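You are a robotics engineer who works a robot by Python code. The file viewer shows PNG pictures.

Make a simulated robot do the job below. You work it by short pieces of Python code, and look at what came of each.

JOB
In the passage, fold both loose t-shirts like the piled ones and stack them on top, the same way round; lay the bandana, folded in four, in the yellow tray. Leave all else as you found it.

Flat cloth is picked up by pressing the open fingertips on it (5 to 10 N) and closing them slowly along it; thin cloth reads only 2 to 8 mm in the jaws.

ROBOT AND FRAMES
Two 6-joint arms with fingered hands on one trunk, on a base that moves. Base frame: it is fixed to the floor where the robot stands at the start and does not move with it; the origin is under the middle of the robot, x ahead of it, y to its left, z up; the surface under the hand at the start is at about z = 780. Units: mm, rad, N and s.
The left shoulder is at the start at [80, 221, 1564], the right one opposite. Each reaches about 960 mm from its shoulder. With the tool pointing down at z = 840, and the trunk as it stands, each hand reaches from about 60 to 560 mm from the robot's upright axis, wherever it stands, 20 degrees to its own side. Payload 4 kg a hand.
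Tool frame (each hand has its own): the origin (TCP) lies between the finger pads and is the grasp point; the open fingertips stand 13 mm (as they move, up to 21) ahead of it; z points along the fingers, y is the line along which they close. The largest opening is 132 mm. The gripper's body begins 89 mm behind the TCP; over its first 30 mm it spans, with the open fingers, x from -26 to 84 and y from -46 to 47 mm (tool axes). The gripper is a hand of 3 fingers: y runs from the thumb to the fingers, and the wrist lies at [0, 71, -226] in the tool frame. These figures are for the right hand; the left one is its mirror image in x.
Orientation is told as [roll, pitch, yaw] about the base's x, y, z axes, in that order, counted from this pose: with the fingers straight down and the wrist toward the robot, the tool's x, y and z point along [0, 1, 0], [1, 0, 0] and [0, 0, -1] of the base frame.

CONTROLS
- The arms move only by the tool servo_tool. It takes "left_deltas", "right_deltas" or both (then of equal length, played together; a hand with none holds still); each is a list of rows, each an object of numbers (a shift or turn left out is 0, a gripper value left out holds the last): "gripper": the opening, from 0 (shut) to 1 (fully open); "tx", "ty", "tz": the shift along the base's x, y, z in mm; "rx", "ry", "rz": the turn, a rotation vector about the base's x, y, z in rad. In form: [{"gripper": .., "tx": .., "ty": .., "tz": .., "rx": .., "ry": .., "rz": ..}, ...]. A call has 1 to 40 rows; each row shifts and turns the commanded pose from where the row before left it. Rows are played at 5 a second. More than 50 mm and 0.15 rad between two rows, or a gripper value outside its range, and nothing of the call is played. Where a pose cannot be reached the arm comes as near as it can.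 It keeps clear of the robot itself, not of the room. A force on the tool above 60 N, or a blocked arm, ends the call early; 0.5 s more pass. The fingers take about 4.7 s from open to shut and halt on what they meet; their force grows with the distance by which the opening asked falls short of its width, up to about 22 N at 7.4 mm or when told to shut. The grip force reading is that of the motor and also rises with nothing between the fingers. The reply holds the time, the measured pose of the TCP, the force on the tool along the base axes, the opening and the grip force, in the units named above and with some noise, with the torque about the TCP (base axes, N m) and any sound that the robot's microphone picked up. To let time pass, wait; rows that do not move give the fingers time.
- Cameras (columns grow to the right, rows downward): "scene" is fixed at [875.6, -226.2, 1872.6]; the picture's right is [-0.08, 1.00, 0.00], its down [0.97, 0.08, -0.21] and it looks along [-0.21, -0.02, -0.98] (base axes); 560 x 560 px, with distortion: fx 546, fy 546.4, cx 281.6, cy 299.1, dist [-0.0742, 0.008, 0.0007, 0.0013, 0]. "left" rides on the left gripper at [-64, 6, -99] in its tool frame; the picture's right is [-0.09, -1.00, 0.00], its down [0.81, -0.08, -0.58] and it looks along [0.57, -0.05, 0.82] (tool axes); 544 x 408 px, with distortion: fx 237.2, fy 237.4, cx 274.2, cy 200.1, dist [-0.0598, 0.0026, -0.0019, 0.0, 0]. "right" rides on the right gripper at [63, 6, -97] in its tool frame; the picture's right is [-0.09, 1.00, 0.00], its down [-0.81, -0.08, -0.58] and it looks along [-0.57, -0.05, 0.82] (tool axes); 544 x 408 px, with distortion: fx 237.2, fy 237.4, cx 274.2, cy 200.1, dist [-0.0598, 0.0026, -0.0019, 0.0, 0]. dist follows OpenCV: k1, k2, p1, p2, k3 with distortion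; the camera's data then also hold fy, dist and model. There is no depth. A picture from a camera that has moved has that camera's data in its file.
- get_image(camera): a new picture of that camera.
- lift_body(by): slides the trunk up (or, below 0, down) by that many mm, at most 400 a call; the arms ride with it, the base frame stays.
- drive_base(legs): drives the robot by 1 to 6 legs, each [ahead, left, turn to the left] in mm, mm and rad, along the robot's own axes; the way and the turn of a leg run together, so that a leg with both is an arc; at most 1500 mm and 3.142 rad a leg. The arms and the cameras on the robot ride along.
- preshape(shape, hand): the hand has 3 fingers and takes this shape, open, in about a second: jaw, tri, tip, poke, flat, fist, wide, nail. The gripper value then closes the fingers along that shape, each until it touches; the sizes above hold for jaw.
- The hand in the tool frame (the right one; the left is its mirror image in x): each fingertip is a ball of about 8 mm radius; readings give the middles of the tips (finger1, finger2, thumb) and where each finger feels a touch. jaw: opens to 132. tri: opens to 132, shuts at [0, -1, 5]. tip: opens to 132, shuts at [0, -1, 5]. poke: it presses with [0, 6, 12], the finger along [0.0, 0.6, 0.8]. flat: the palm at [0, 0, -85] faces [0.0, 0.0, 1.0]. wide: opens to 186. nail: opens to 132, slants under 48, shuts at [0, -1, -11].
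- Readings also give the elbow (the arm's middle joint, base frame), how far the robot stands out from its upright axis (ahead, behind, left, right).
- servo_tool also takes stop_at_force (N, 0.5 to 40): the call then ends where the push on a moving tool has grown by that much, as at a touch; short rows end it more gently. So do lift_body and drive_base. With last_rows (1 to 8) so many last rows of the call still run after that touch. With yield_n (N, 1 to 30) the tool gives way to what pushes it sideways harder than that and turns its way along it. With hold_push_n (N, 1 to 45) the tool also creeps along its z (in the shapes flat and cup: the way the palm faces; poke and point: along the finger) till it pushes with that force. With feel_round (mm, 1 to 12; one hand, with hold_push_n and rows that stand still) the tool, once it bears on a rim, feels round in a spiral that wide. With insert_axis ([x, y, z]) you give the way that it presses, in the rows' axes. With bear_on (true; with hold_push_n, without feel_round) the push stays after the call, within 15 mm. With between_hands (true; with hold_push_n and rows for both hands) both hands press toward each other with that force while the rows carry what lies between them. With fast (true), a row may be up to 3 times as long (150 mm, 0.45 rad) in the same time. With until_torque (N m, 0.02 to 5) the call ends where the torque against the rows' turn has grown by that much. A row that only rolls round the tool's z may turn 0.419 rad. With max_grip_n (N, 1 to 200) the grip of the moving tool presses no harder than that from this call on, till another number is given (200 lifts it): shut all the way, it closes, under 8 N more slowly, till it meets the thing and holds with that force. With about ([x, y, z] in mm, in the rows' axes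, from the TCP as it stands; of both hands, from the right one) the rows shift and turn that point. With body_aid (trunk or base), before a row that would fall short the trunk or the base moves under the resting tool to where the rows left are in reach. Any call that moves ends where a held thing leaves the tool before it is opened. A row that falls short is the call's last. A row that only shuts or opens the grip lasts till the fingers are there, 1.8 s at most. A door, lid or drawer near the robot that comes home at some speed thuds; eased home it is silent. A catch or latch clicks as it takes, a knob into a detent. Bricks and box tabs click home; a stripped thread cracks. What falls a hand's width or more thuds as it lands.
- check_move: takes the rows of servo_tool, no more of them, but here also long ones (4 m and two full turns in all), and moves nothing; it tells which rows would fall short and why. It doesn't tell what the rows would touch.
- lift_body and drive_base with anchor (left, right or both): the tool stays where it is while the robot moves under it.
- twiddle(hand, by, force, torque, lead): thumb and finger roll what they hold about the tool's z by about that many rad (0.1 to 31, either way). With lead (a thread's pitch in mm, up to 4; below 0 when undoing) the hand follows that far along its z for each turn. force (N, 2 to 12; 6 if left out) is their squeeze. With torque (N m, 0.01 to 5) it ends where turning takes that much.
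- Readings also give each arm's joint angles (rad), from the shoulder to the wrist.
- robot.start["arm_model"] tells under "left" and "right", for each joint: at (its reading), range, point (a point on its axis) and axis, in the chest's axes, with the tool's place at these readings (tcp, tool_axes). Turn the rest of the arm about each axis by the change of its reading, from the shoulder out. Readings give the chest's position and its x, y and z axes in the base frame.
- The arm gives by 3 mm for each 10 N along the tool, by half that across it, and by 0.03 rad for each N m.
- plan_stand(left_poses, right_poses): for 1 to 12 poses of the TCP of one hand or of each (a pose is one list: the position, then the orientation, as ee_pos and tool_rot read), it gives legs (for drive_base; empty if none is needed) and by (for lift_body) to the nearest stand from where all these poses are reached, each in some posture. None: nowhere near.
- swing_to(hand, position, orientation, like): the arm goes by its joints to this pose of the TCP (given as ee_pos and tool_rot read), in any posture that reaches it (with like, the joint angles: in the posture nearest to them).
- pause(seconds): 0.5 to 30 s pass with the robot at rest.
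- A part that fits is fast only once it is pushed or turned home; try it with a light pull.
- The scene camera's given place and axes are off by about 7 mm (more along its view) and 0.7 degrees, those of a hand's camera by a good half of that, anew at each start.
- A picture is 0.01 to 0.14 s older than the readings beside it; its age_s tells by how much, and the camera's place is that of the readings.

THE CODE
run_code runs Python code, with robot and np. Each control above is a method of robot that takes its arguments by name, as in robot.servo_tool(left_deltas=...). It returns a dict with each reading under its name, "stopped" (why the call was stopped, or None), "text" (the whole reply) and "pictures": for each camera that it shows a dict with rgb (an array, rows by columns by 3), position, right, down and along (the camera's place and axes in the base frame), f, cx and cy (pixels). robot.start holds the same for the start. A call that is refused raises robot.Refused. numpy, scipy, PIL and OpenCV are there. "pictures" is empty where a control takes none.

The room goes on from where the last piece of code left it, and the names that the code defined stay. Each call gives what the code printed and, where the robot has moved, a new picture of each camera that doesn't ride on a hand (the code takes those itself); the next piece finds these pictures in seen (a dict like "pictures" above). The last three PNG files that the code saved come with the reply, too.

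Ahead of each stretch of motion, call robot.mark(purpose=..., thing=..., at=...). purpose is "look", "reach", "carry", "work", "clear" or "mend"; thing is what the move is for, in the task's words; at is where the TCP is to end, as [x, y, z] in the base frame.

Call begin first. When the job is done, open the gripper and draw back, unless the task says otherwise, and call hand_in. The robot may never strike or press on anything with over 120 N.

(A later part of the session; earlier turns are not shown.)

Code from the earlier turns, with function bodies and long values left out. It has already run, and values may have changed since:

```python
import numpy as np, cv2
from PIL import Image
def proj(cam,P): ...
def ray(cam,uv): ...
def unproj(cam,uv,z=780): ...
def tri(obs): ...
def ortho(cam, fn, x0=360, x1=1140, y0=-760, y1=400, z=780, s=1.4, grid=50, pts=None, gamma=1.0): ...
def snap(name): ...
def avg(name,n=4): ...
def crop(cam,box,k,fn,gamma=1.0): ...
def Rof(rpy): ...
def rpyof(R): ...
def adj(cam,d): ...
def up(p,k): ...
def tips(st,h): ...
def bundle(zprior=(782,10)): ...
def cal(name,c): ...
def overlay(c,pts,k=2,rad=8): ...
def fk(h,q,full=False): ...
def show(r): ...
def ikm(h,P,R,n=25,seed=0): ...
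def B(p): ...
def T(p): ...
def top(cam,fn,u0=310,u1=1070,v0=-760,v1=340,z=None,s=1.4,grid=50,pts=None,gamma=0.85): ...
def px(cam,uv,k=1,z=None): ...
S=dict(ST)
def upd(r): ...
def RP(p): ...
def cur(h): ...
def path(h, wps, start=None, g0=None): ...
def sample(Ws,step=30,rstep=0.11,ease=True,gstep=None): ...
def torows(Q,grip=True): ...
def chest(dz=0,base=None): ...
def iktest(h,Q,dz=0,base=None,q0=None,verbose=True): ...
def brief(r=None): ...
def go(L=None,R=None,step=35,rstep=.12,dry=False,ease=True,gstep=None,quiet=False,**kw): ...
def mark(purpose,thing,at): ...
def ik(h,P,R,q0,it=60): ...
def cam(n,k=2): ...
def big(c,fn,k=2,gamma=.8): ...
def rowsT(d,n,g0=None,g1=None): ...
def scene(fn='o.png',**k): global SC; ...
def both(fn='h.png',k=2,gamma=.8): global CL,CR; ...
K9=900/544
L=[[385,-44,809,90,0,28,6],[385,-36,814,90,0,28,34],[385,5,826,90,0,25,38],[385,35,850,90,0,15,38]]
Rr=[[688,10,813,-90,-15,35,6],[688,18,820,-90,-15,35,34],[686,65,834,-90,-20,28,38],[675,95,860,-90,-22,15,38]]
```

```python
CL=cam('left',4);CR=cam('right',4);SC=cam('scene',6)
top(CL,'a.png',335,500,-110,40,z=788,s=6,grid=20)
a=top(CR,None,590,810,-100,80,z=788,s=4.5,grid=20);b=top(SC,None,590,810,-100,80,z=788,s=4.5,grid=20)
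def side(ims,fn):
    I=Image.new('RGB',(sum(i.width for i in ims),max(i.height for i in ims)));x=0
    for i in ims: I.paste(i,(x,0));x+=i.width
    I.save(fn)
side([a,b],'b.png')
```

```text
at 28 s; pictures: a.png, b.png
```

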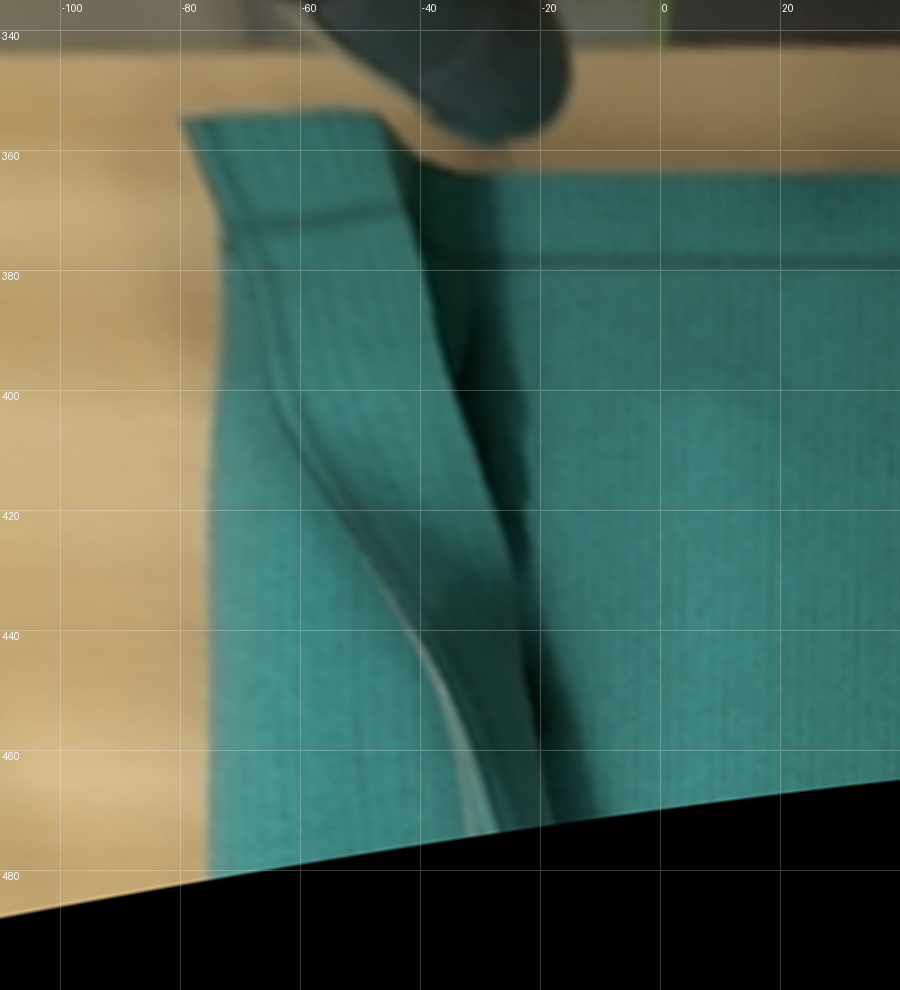

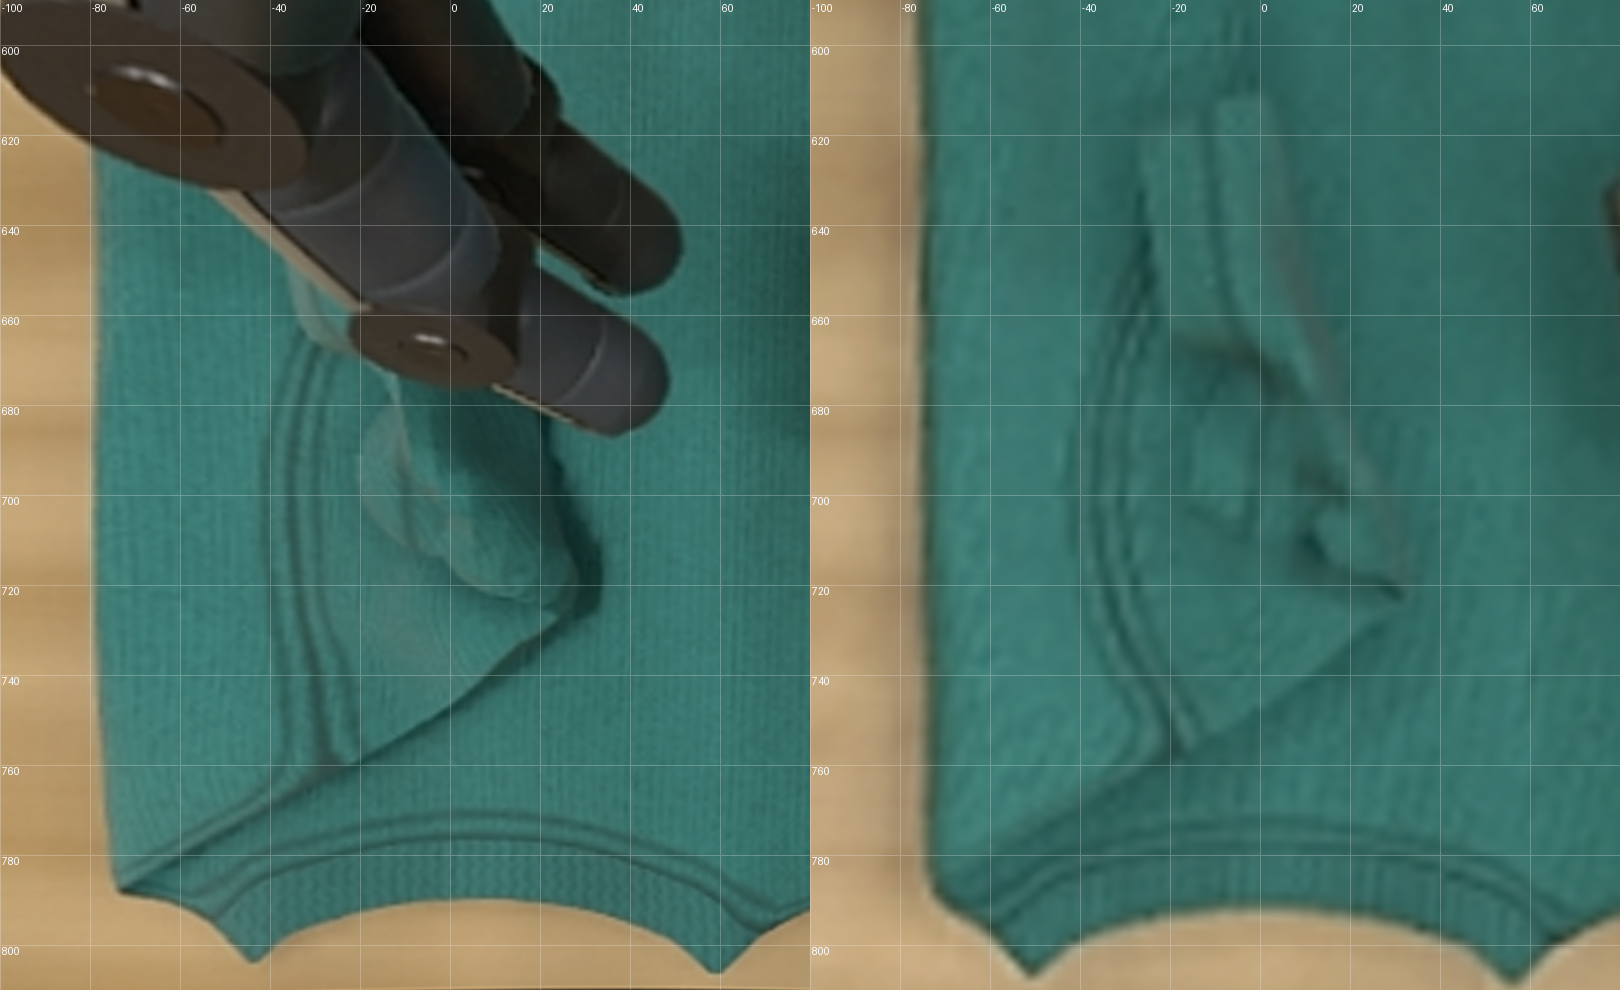

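```python
mark('mend','teal t-shirt',[680,100,812])
L=[[380,-20,845,90,0,-8],[378,-38,826,90,0,-14],[378,-37,809,90,0,-14]]
Rr=[[680,10,850,-90,-8,-8],[680,-18,830,-90,-3,-15],[680,-17,810,-90,-3,-15]]
Q=go(L,Rr,dry=True,step=30)
r=go(L,Rr,step=25)
L=[[378,38,808,90,0,-14]];Rr=[[680,100,810,-90,-5,-15]]
r=go(L,Rr,step=14)
scene(u0=310,u1=900,v0=-350,v1=340,s=2)
both()
```

```text
left bad [] | elbow min 1.99 wrist max 1.75 jump 0.12
right bad [] | elbow min 0.84 wrist max 1.46 jump 0.14
8 rows; every row is in reach
left fingertips at the last pose, as now bent (base frame): [[390.0, 23.0, 811.0], [366.0, 21.0, 811.0], [382.0, -31.0, 799.0]]
right fingertips at the last pose, as now bent (base frame): [[694.0, 17.0, 799.0], [670.0, 15.0, 797.0], [677.0, 69.0, 813.0]]
left [378.5 -38.1 809.9  90.   -0.  -13.9] F [-0.1, -0.1, 1.0] gap 37.1 grip 0.1
right [680.3 -17.1 809.3 -90.1  -3.1 -15.1] F [0.0, -0.4, 0.6] gap 37.4 grip 0.1
t 30.7 stopped None chest z 1313.9 base [-6.4, -2.3, -0.003]
  > left joints allow a turn about the tool's z of: [0.524, -0.524]
  > right joints allow a turn about the tool's z of: [1.222, -0.524]
left [377.2  37.6 807.2  90.   -0.  -13.8] F [0.1, -0.3, 1.5] gap 37.1 grip 0.1
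right [679.5  99.8 810.7 -89.7  -4.9 -14.8] F [-0.6, -0.8, 0.3] gap 37.4 grip 0.0
t 33.3 stopped None chest z 1313.8 base [-6.4, -2.3, -0.003]
  > left joints allow a turn about the tool's z of: [0.349, -0.698]
  > right joints allow a turn about the tool's z of: [1.047, -0.349]
at 38 s; pictures: scene, o.png, h.png
```

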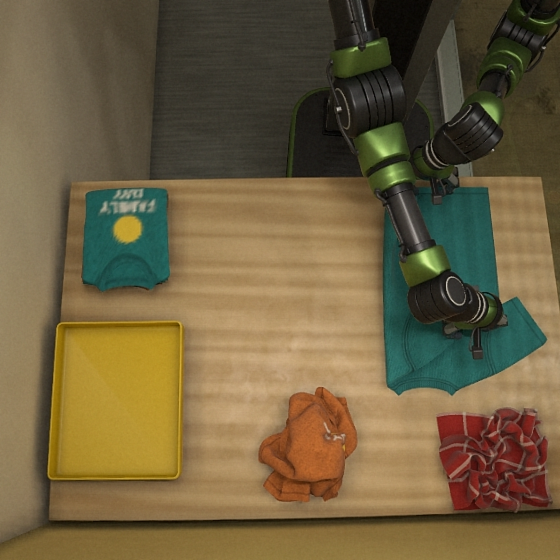

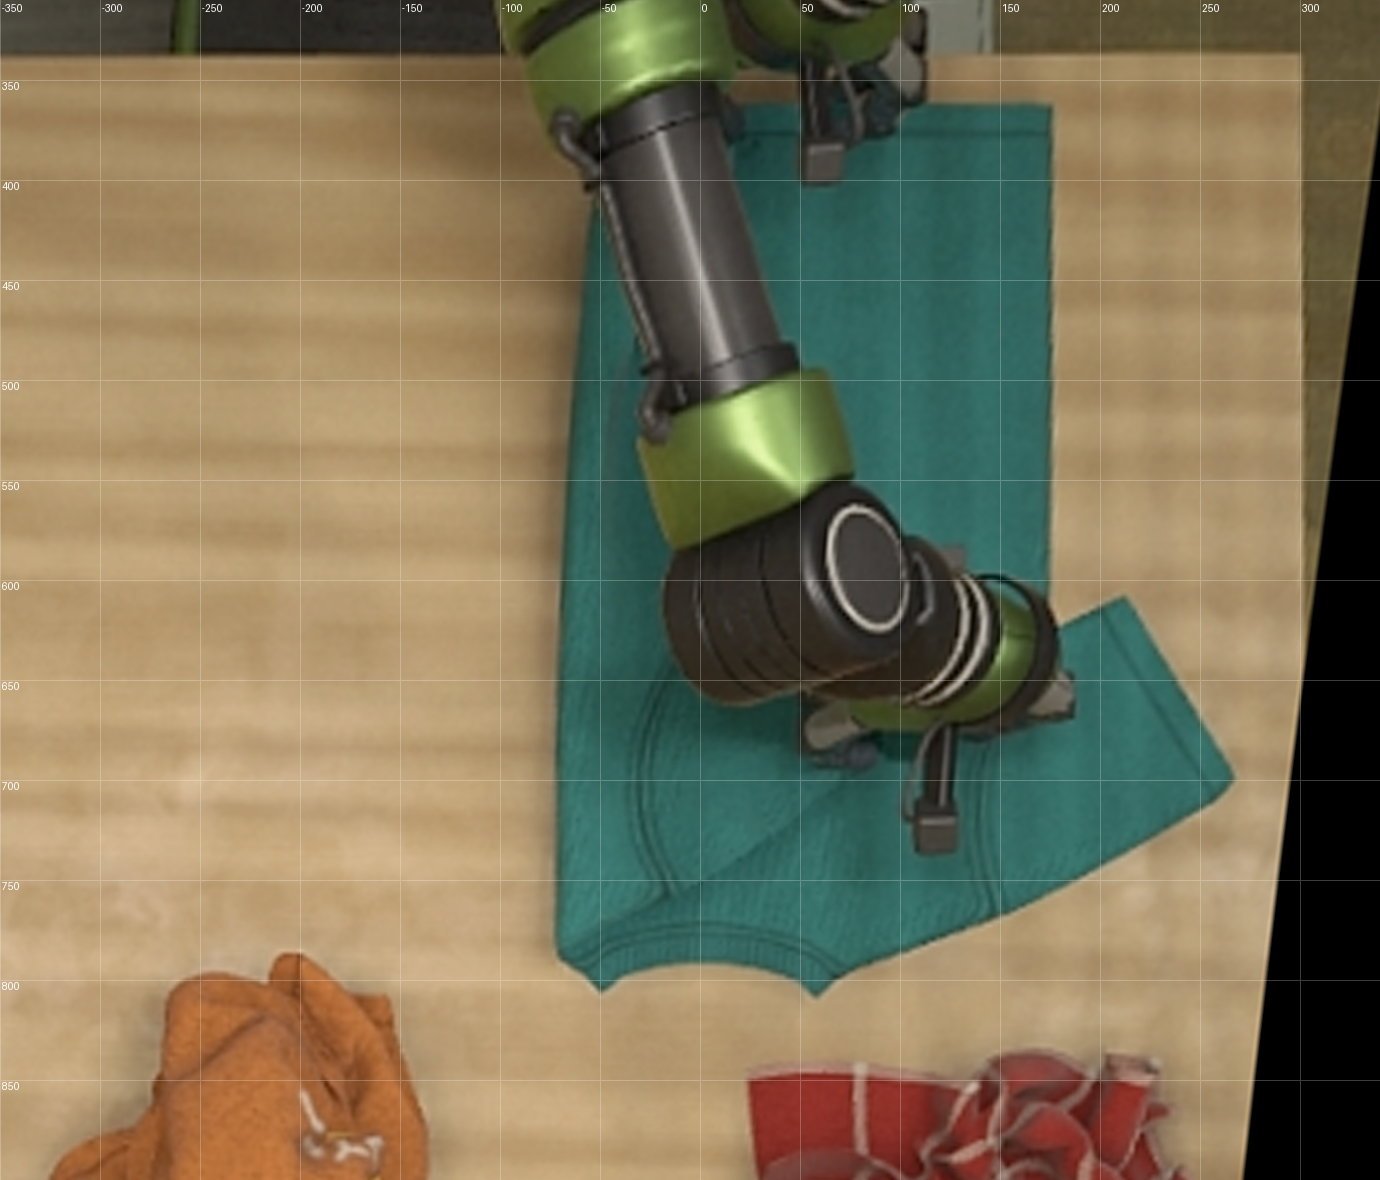

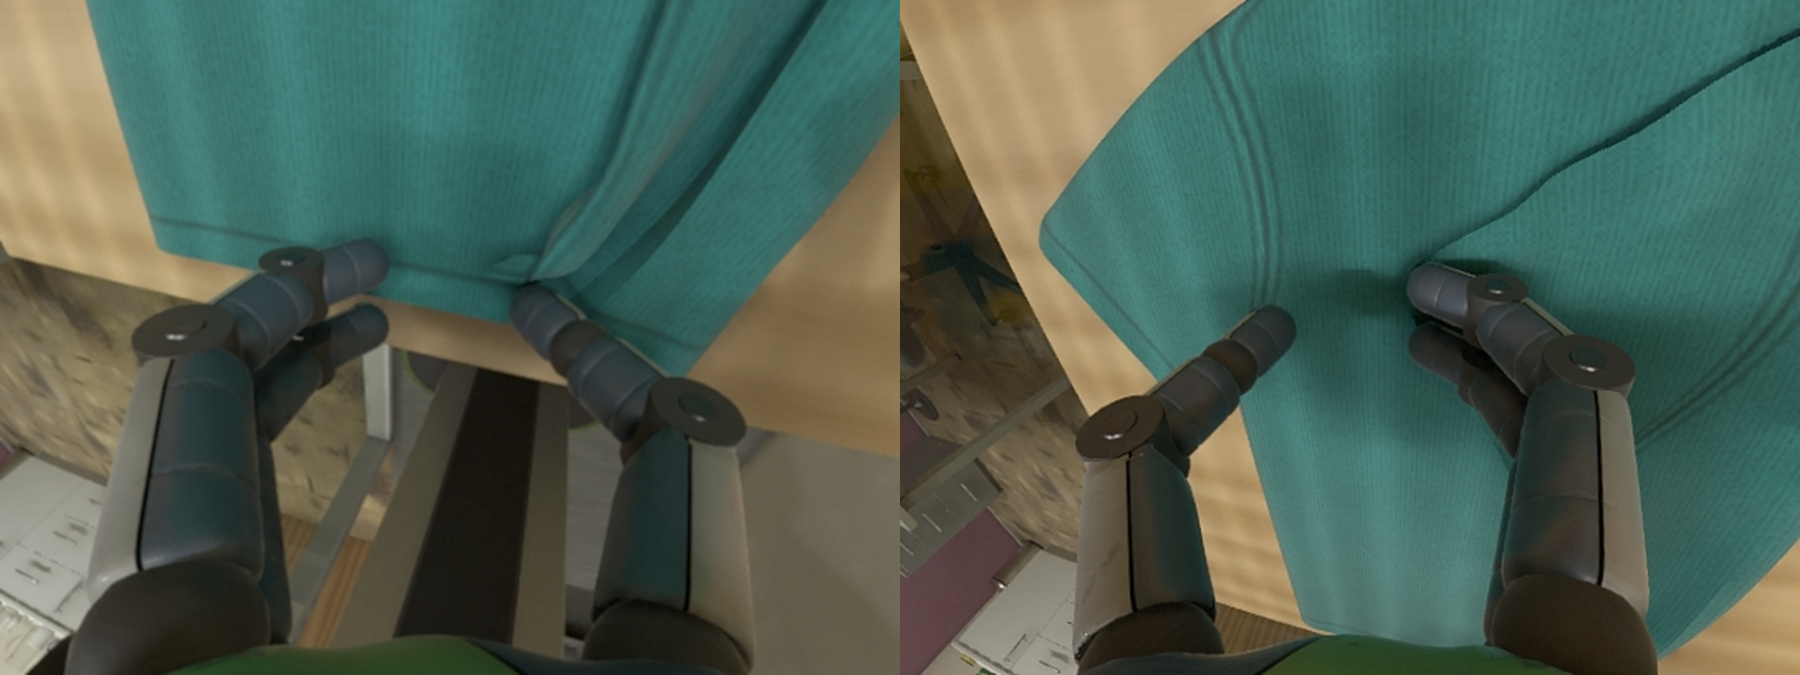

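```python
CL=cam('left',4)
top(CL,'a.png',335,500,-110,80,z=785,s=6,grid=20,gamma=.7)
crop(CL,(270,60,480,250),6,'b.png',.7)
print(S['left_fingertips'])
```

```text
[[-12.1, 27.2, 4.7], [12.0, 27.1, 6.1], [0.0, -28.1, 4.0]]
at 39 s; pictures: a.png, b.png
```

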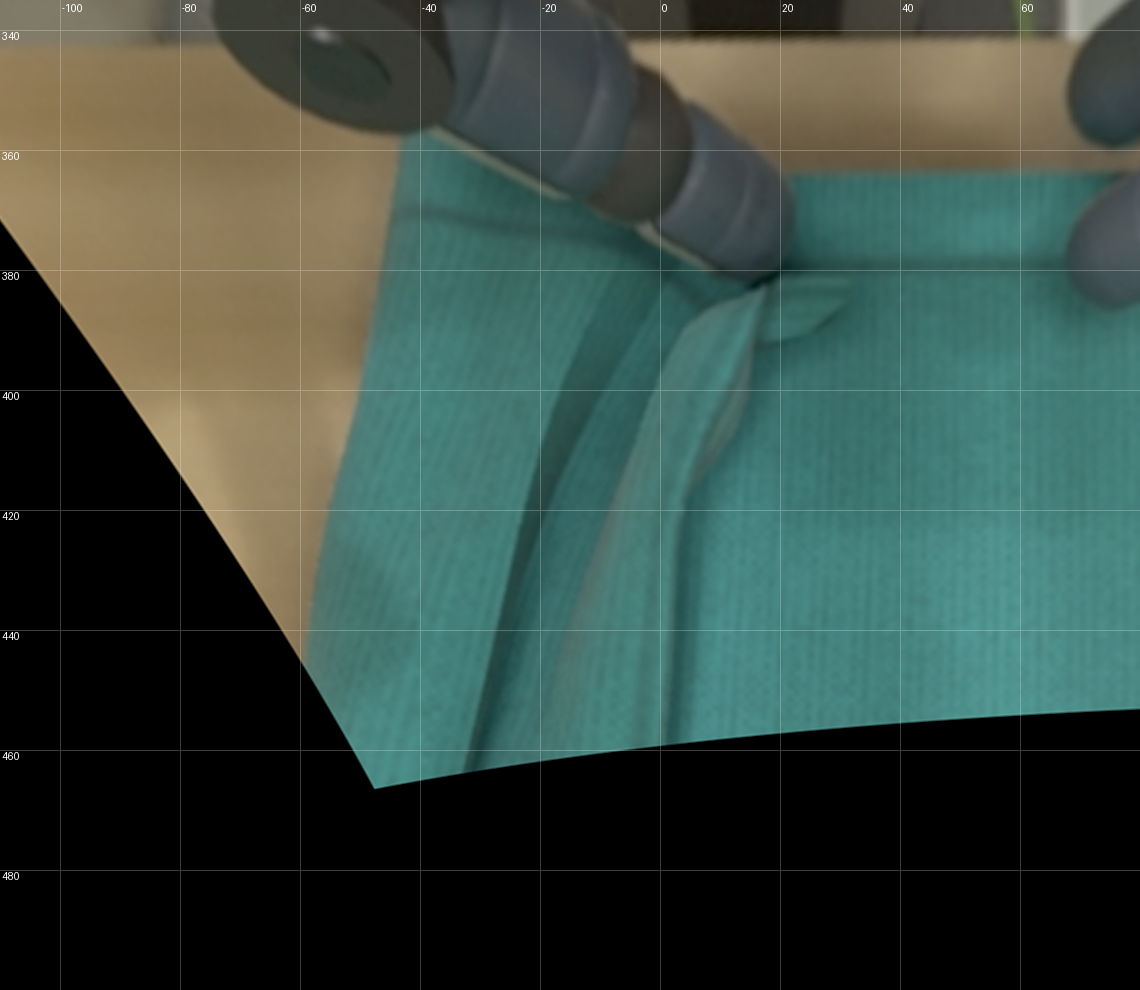

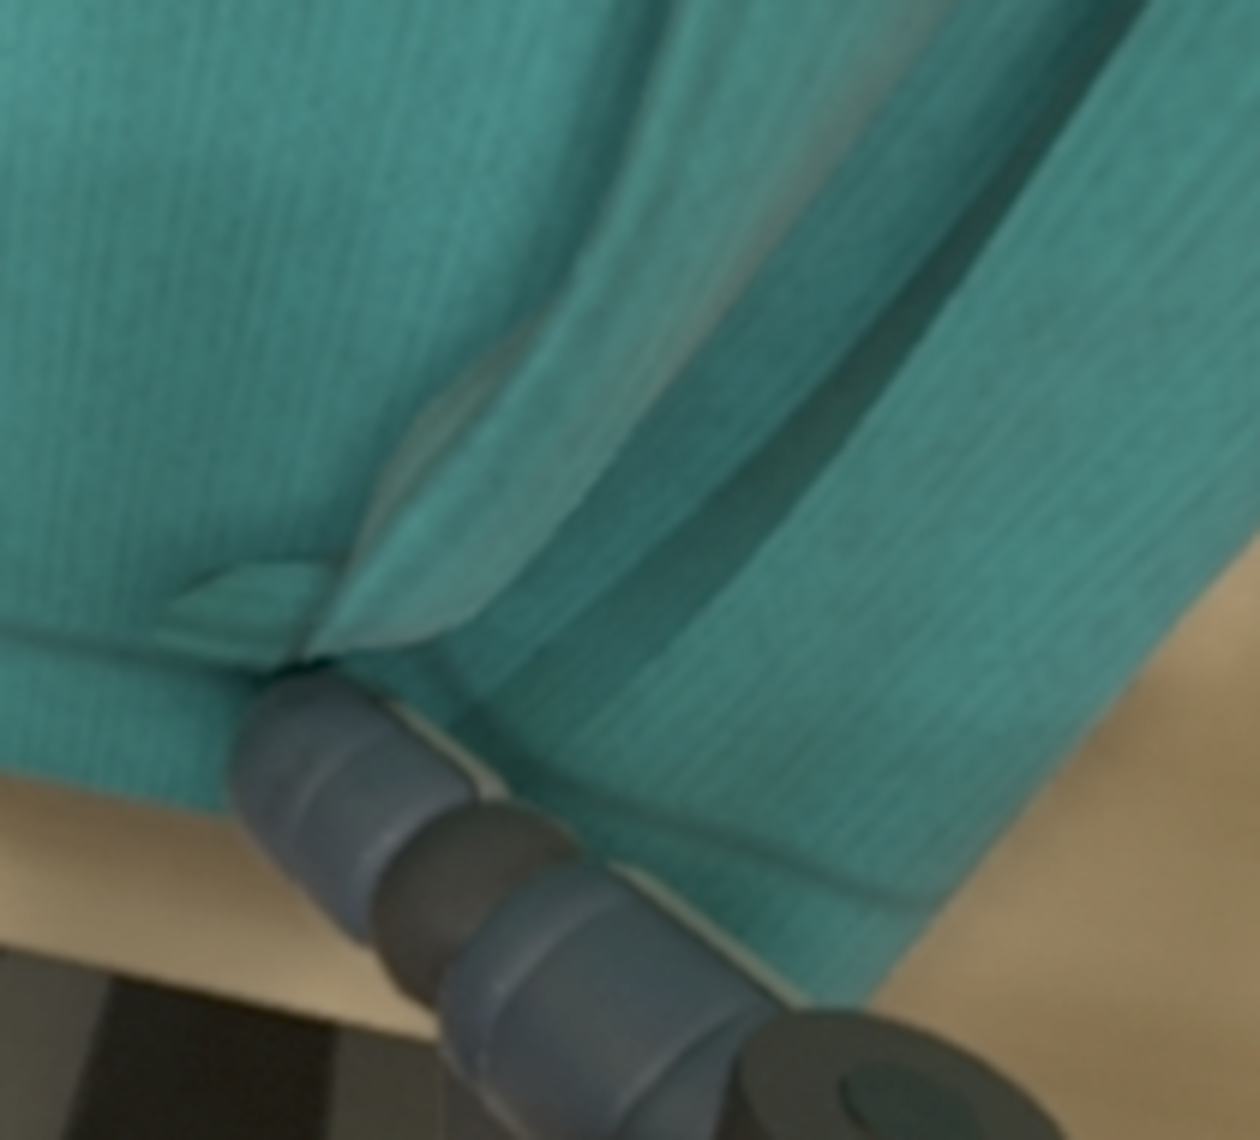

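```python
L=[[377,36,825,90,0,-12],[378,30,845,90,0,-6],[380,25,850,90,0,0]]
Rr=[[676,100,835,-90,-6,-14],[620,-20,860,-90,-10,-8],[520,-170,860,-90,-10,0]]
Q=go(L,Rr,dry=True,step=40)
r=go(L,Rr,step=40)
scene(u0=310,u1=900,v0=-350,v1=340,s=2)
CL=cam('left',4)
top(CL,'a.png',335,520,-110,80,z=785,s=5,grid=20,gamma=.7)
both()
```

```text
left bad [] | elbow min 2.11 wrist max 1.79 jump 0.03
right bad [] | elbow min 0.67 wrist max 1.84 jump 0.20
11 rows; every row is in reach
left fingertips at the last pose, as now bent (base frame): [[386.0, 86.0, 845.0], [362.0, 84.0, 845.0], [379.0, 30.0, 846.0]]
right fingertips at the last pose, as now bent (base frame): [[548.0, -151.0, 857.0], [524.0, -153.0, 853.0], [531.0, -97.0, 856.0]]
left [380.   25.4 850.1  90.    0.1   0.2] F [-0.3, 0.1, 0.8] gap 37.1 grip 0.0
right [ 519.8 -170.2  860.2  -90.   -10.    -0.2] F [-0.1, 0.7, -0.1] gap 37.4 grip 0.0
t 41.6 stopped None chest z 1313.8 base [-6.4, -2.3, -0.003]
  > left joints allow a turn about the tool's z of: [0.349, -0.698]
  > right joints allow a turn about the tool's z of: [1.222, -0.175]
at 42 s; pictures: scene, o.png, a.png, h.png
```

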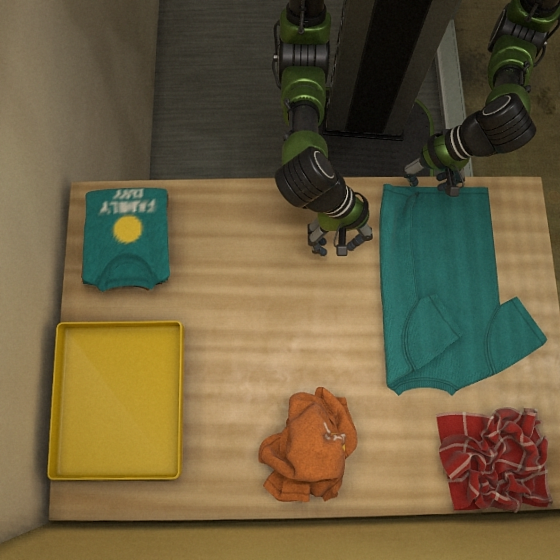

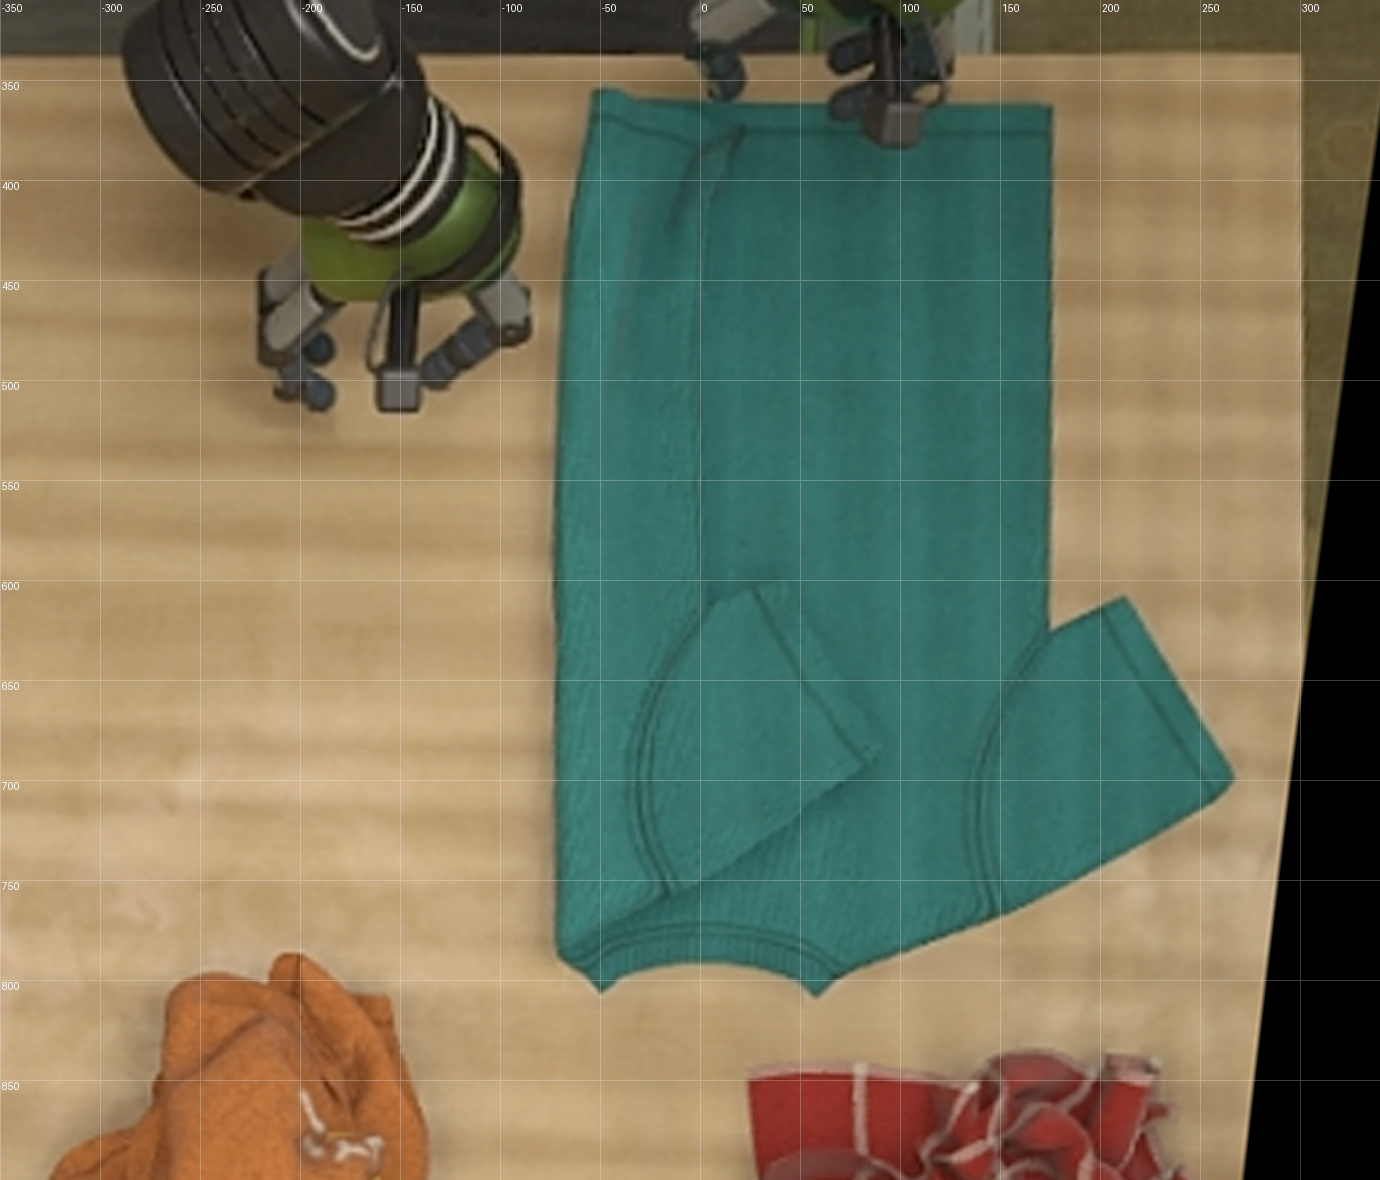

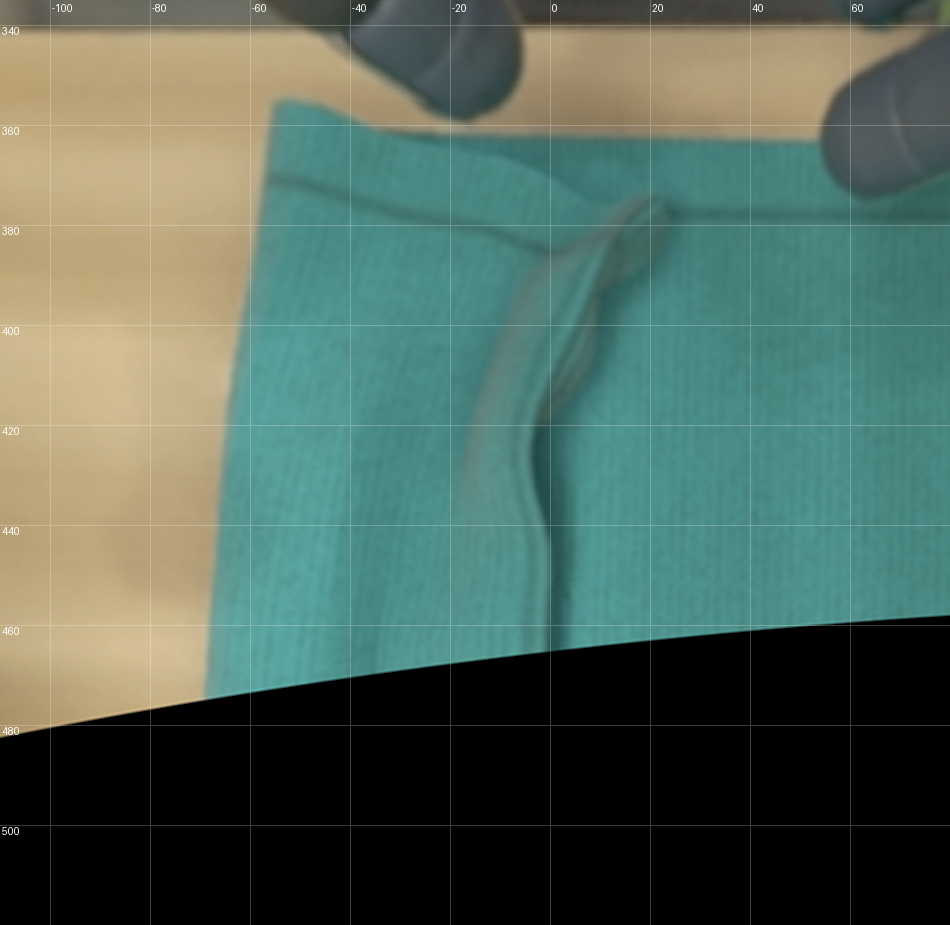

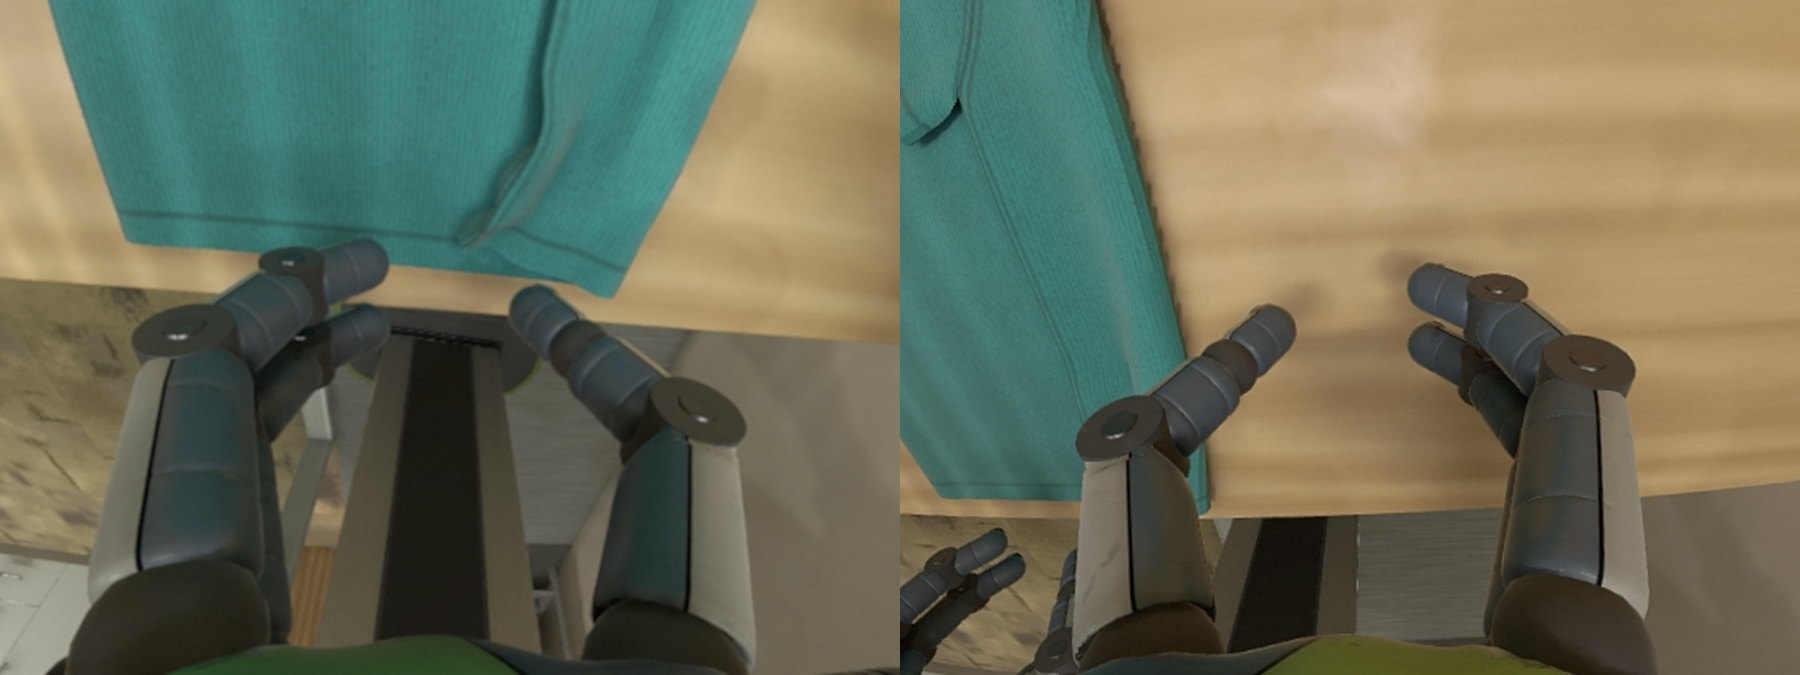

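```python
mark('mend','teal t-shirt',[384,-30,807])
r=go([[384,9,822,90,0,-17],[384,6,807,90,0,-18]],None,step=20)
r=go([[382,-31,807,90,0,-18]],None,step=10)
r=go([[382,-31,825,90,0,-14],[400,0,860,90,0,0]],None,step=25)
scene(u0=310,u1=900,v0=-350,v1=340,s=2)
CL=cam('left',4)
top(CL,'a.png',335,520,-110,80,z=785,s=5,grid=20,gamma=.7)
```

```text
left [384.2   5.9 807.7  90.    0.1 -18.3] F [0.1, 0.5, 2.1] gap 37.1 grip 0.0
right [ 520.3 -170.3  860.1  -90.    -9.9   -0.1] F [-0.2, 0.9, -0.2] gap 37.4 grip 0.1
t 43.1 stopped None chest z 1313.8 base [-6.4, -2.3, -0.003]
  > left joints allow a turn about the tool's z of: [0.349, -0.698]
left [381.8 -31.2 806.7  90.   -0.4 -17.9] F [0.0, 1.2, 1.7] gap 38.4 grip 0.0
right [ 520.2 -170.3  860.1  -90.    -9.9   -0.1] F [-0.1, 0.8, -0.1] gap 37.4 grip 0.1
t 44.7 stopped None chest z 1313.8 base [-6.4, -2.3, -0.003]
  > left joints allow a turn about the tool's z of: [0.524, -0.698]
left [400.3   0.6 860.2  89.9   0.3  -0.3] F [-0.1, -0.3, 0.5] gap 38.1 grip 0.0
right [ 520.3 -170.3  860.1  -90.    -9.9   -0.1] F [-0.2, 0.5, -0.2] gap 37.4 grip 0.1
t 46.4 stopped None chest z 1313.8 base [-6.4, -2.3, -0.003]
  > left joints allow a turn about the tool's z of: [0.349, -0.698]
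at 46 s; pictures: scene, o.png, a.png
```

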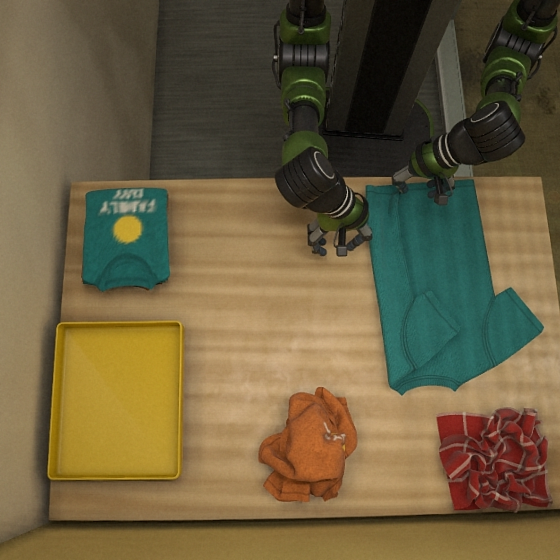

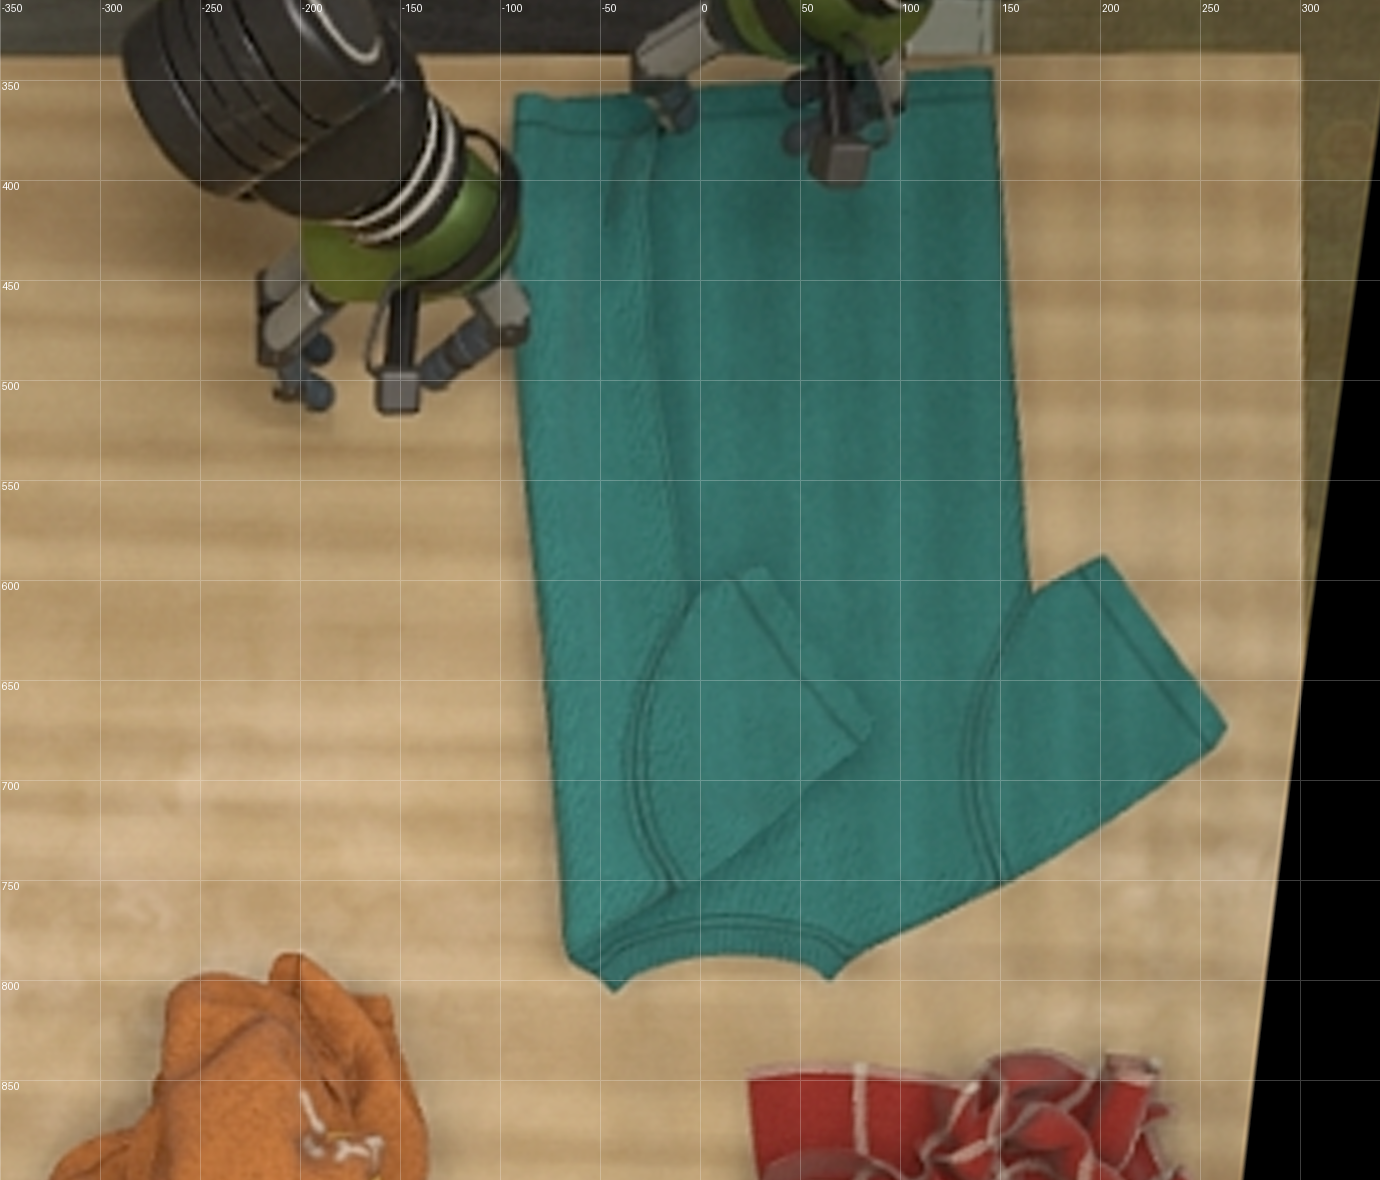

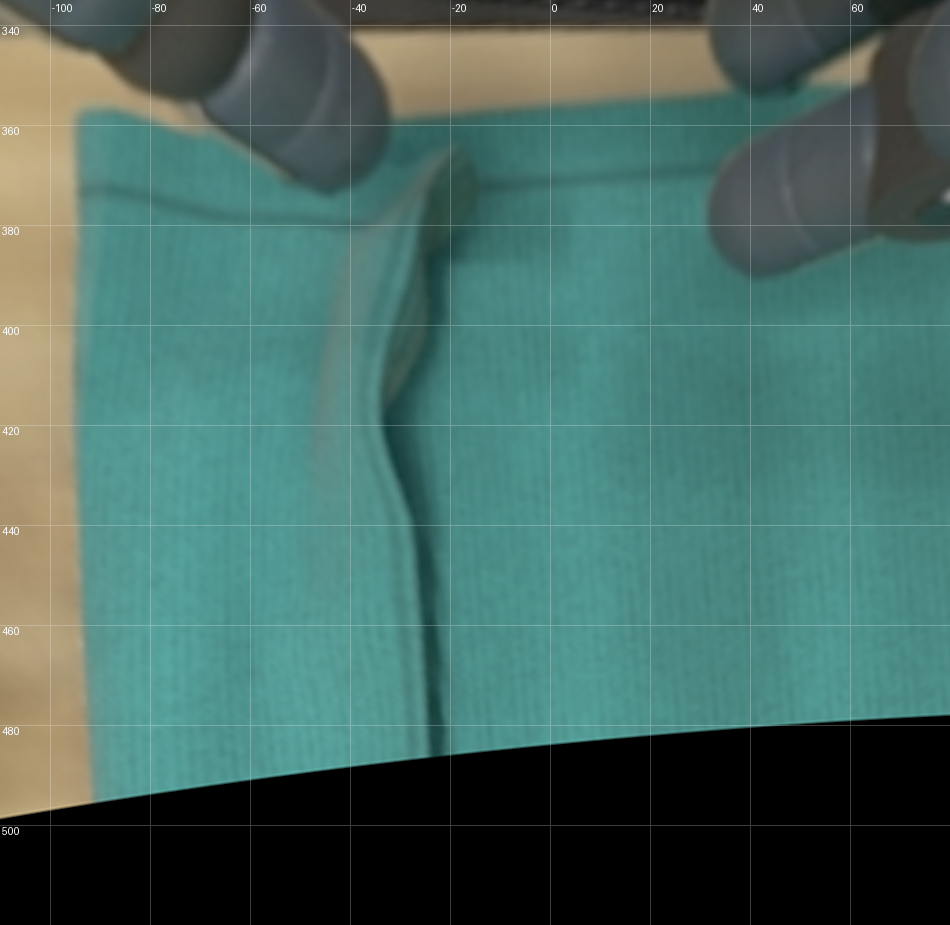

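```python
def frame(o,deg):
    c,s_=np.cos(np.radians(deg)),np.sin(np.radians(deg))
    def F(a,b,z=None,yaw=None,la=None,lb=None,g=None):
        lu,lv=(None,None) if la is None else (c*la-s_*lb,s_*la+c*lb)
        return [o[0]+c*a-s_*b,o[1]+s_*a+c*b,z,None if yaw is None else yaw+deg,lu,lv,g]
    F.inv=lambda p:np.array([c*(p[0]-o[0])+s_*(p[1]-o[1]),-s_*(p[0]-o[0])+c*(p[1]-o[1])])
    return F
F=frame((356,-21),4.3)
for p in[(343,145),(606,166),(673,264),(587,202),(807,-43),(800,65)]: print(F.inv(p).round(1))
mark('reach','teal t-shirt',F(328,226,796))
L=[[500,110,870,92,0,0,32],F(310,215,850,90,0,0,26),F(328,226,822,90,0,-1,26)]
Rr=[[440,-130,860,-90,-6,0,32],F(30,50,850,-90,0,0,24),F(25,143,822,-90,0,1,24)]
Q=go(L,Rr,dry=True,step=42)
r=go(L,Rr,step=42)
CL=cam('left');CR=cam('right')
side([top(CL,None,600,760,150,300,s=5,grid=20),top(CR,None,320,480,40,200,s=5,grid=20)],'a.png')
def tipsT(h): return T(tips(S,h))
print(tipsT('left').round(1),tipsT('right').round(1))
```

```text
[ -0.5 166.5]
[263.3 167.7]
[337.5 260.4]
[247.1 205.1]
[448.1 -55.8]
[449.2  52.5]
left bad [] | elbow min 1.24 wrist max 1.93 jump 0.15
right bad [] | elbow min 1.82 wrist max 1.87 jump 0.11
13 rows; every row is in reach
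left fingertips at the last pose, as now bent (base frame): [[652.0, 314.0, 817.0], [628.0, 310.0, 817.0], [649.0, 258.0, 817.0]]
right fingertips at the last pose, as now bent (base frame): [[374.0, 130.0, 817.0], [351.0, 126.0, 817.0], [354.0, 182.0, 817.0]]
left [666.  229.  821.   94.3  -0.1  -0.6] F [-0.3, 0.1, 0.9] gap 26.2 grip 0.1
right [370.1 124.4 821.8 -85.7  -0.1   0.7] F [0.3, -0.3, -0.1] gap 22.8 grip 0.0
t 49.9 stopped None chest z 1313.9 base [-6.4, -2.3, -0.003]
  > left joints allow a turn about the tool's z of: [0.349, -1.396]
  > right joints allow a turn about the tool's z of: [0.524, -0.873]
[[676.5 250.8 816.5]
 [652.9 249.3 815.1]
 [667.5 206.9 816.1]] [[383.6 106.3 816. ]
 [359.4 104.  816.2]
 [368.7 145.3 817.7]]
at 50 s; pictures: scene, a.png
```

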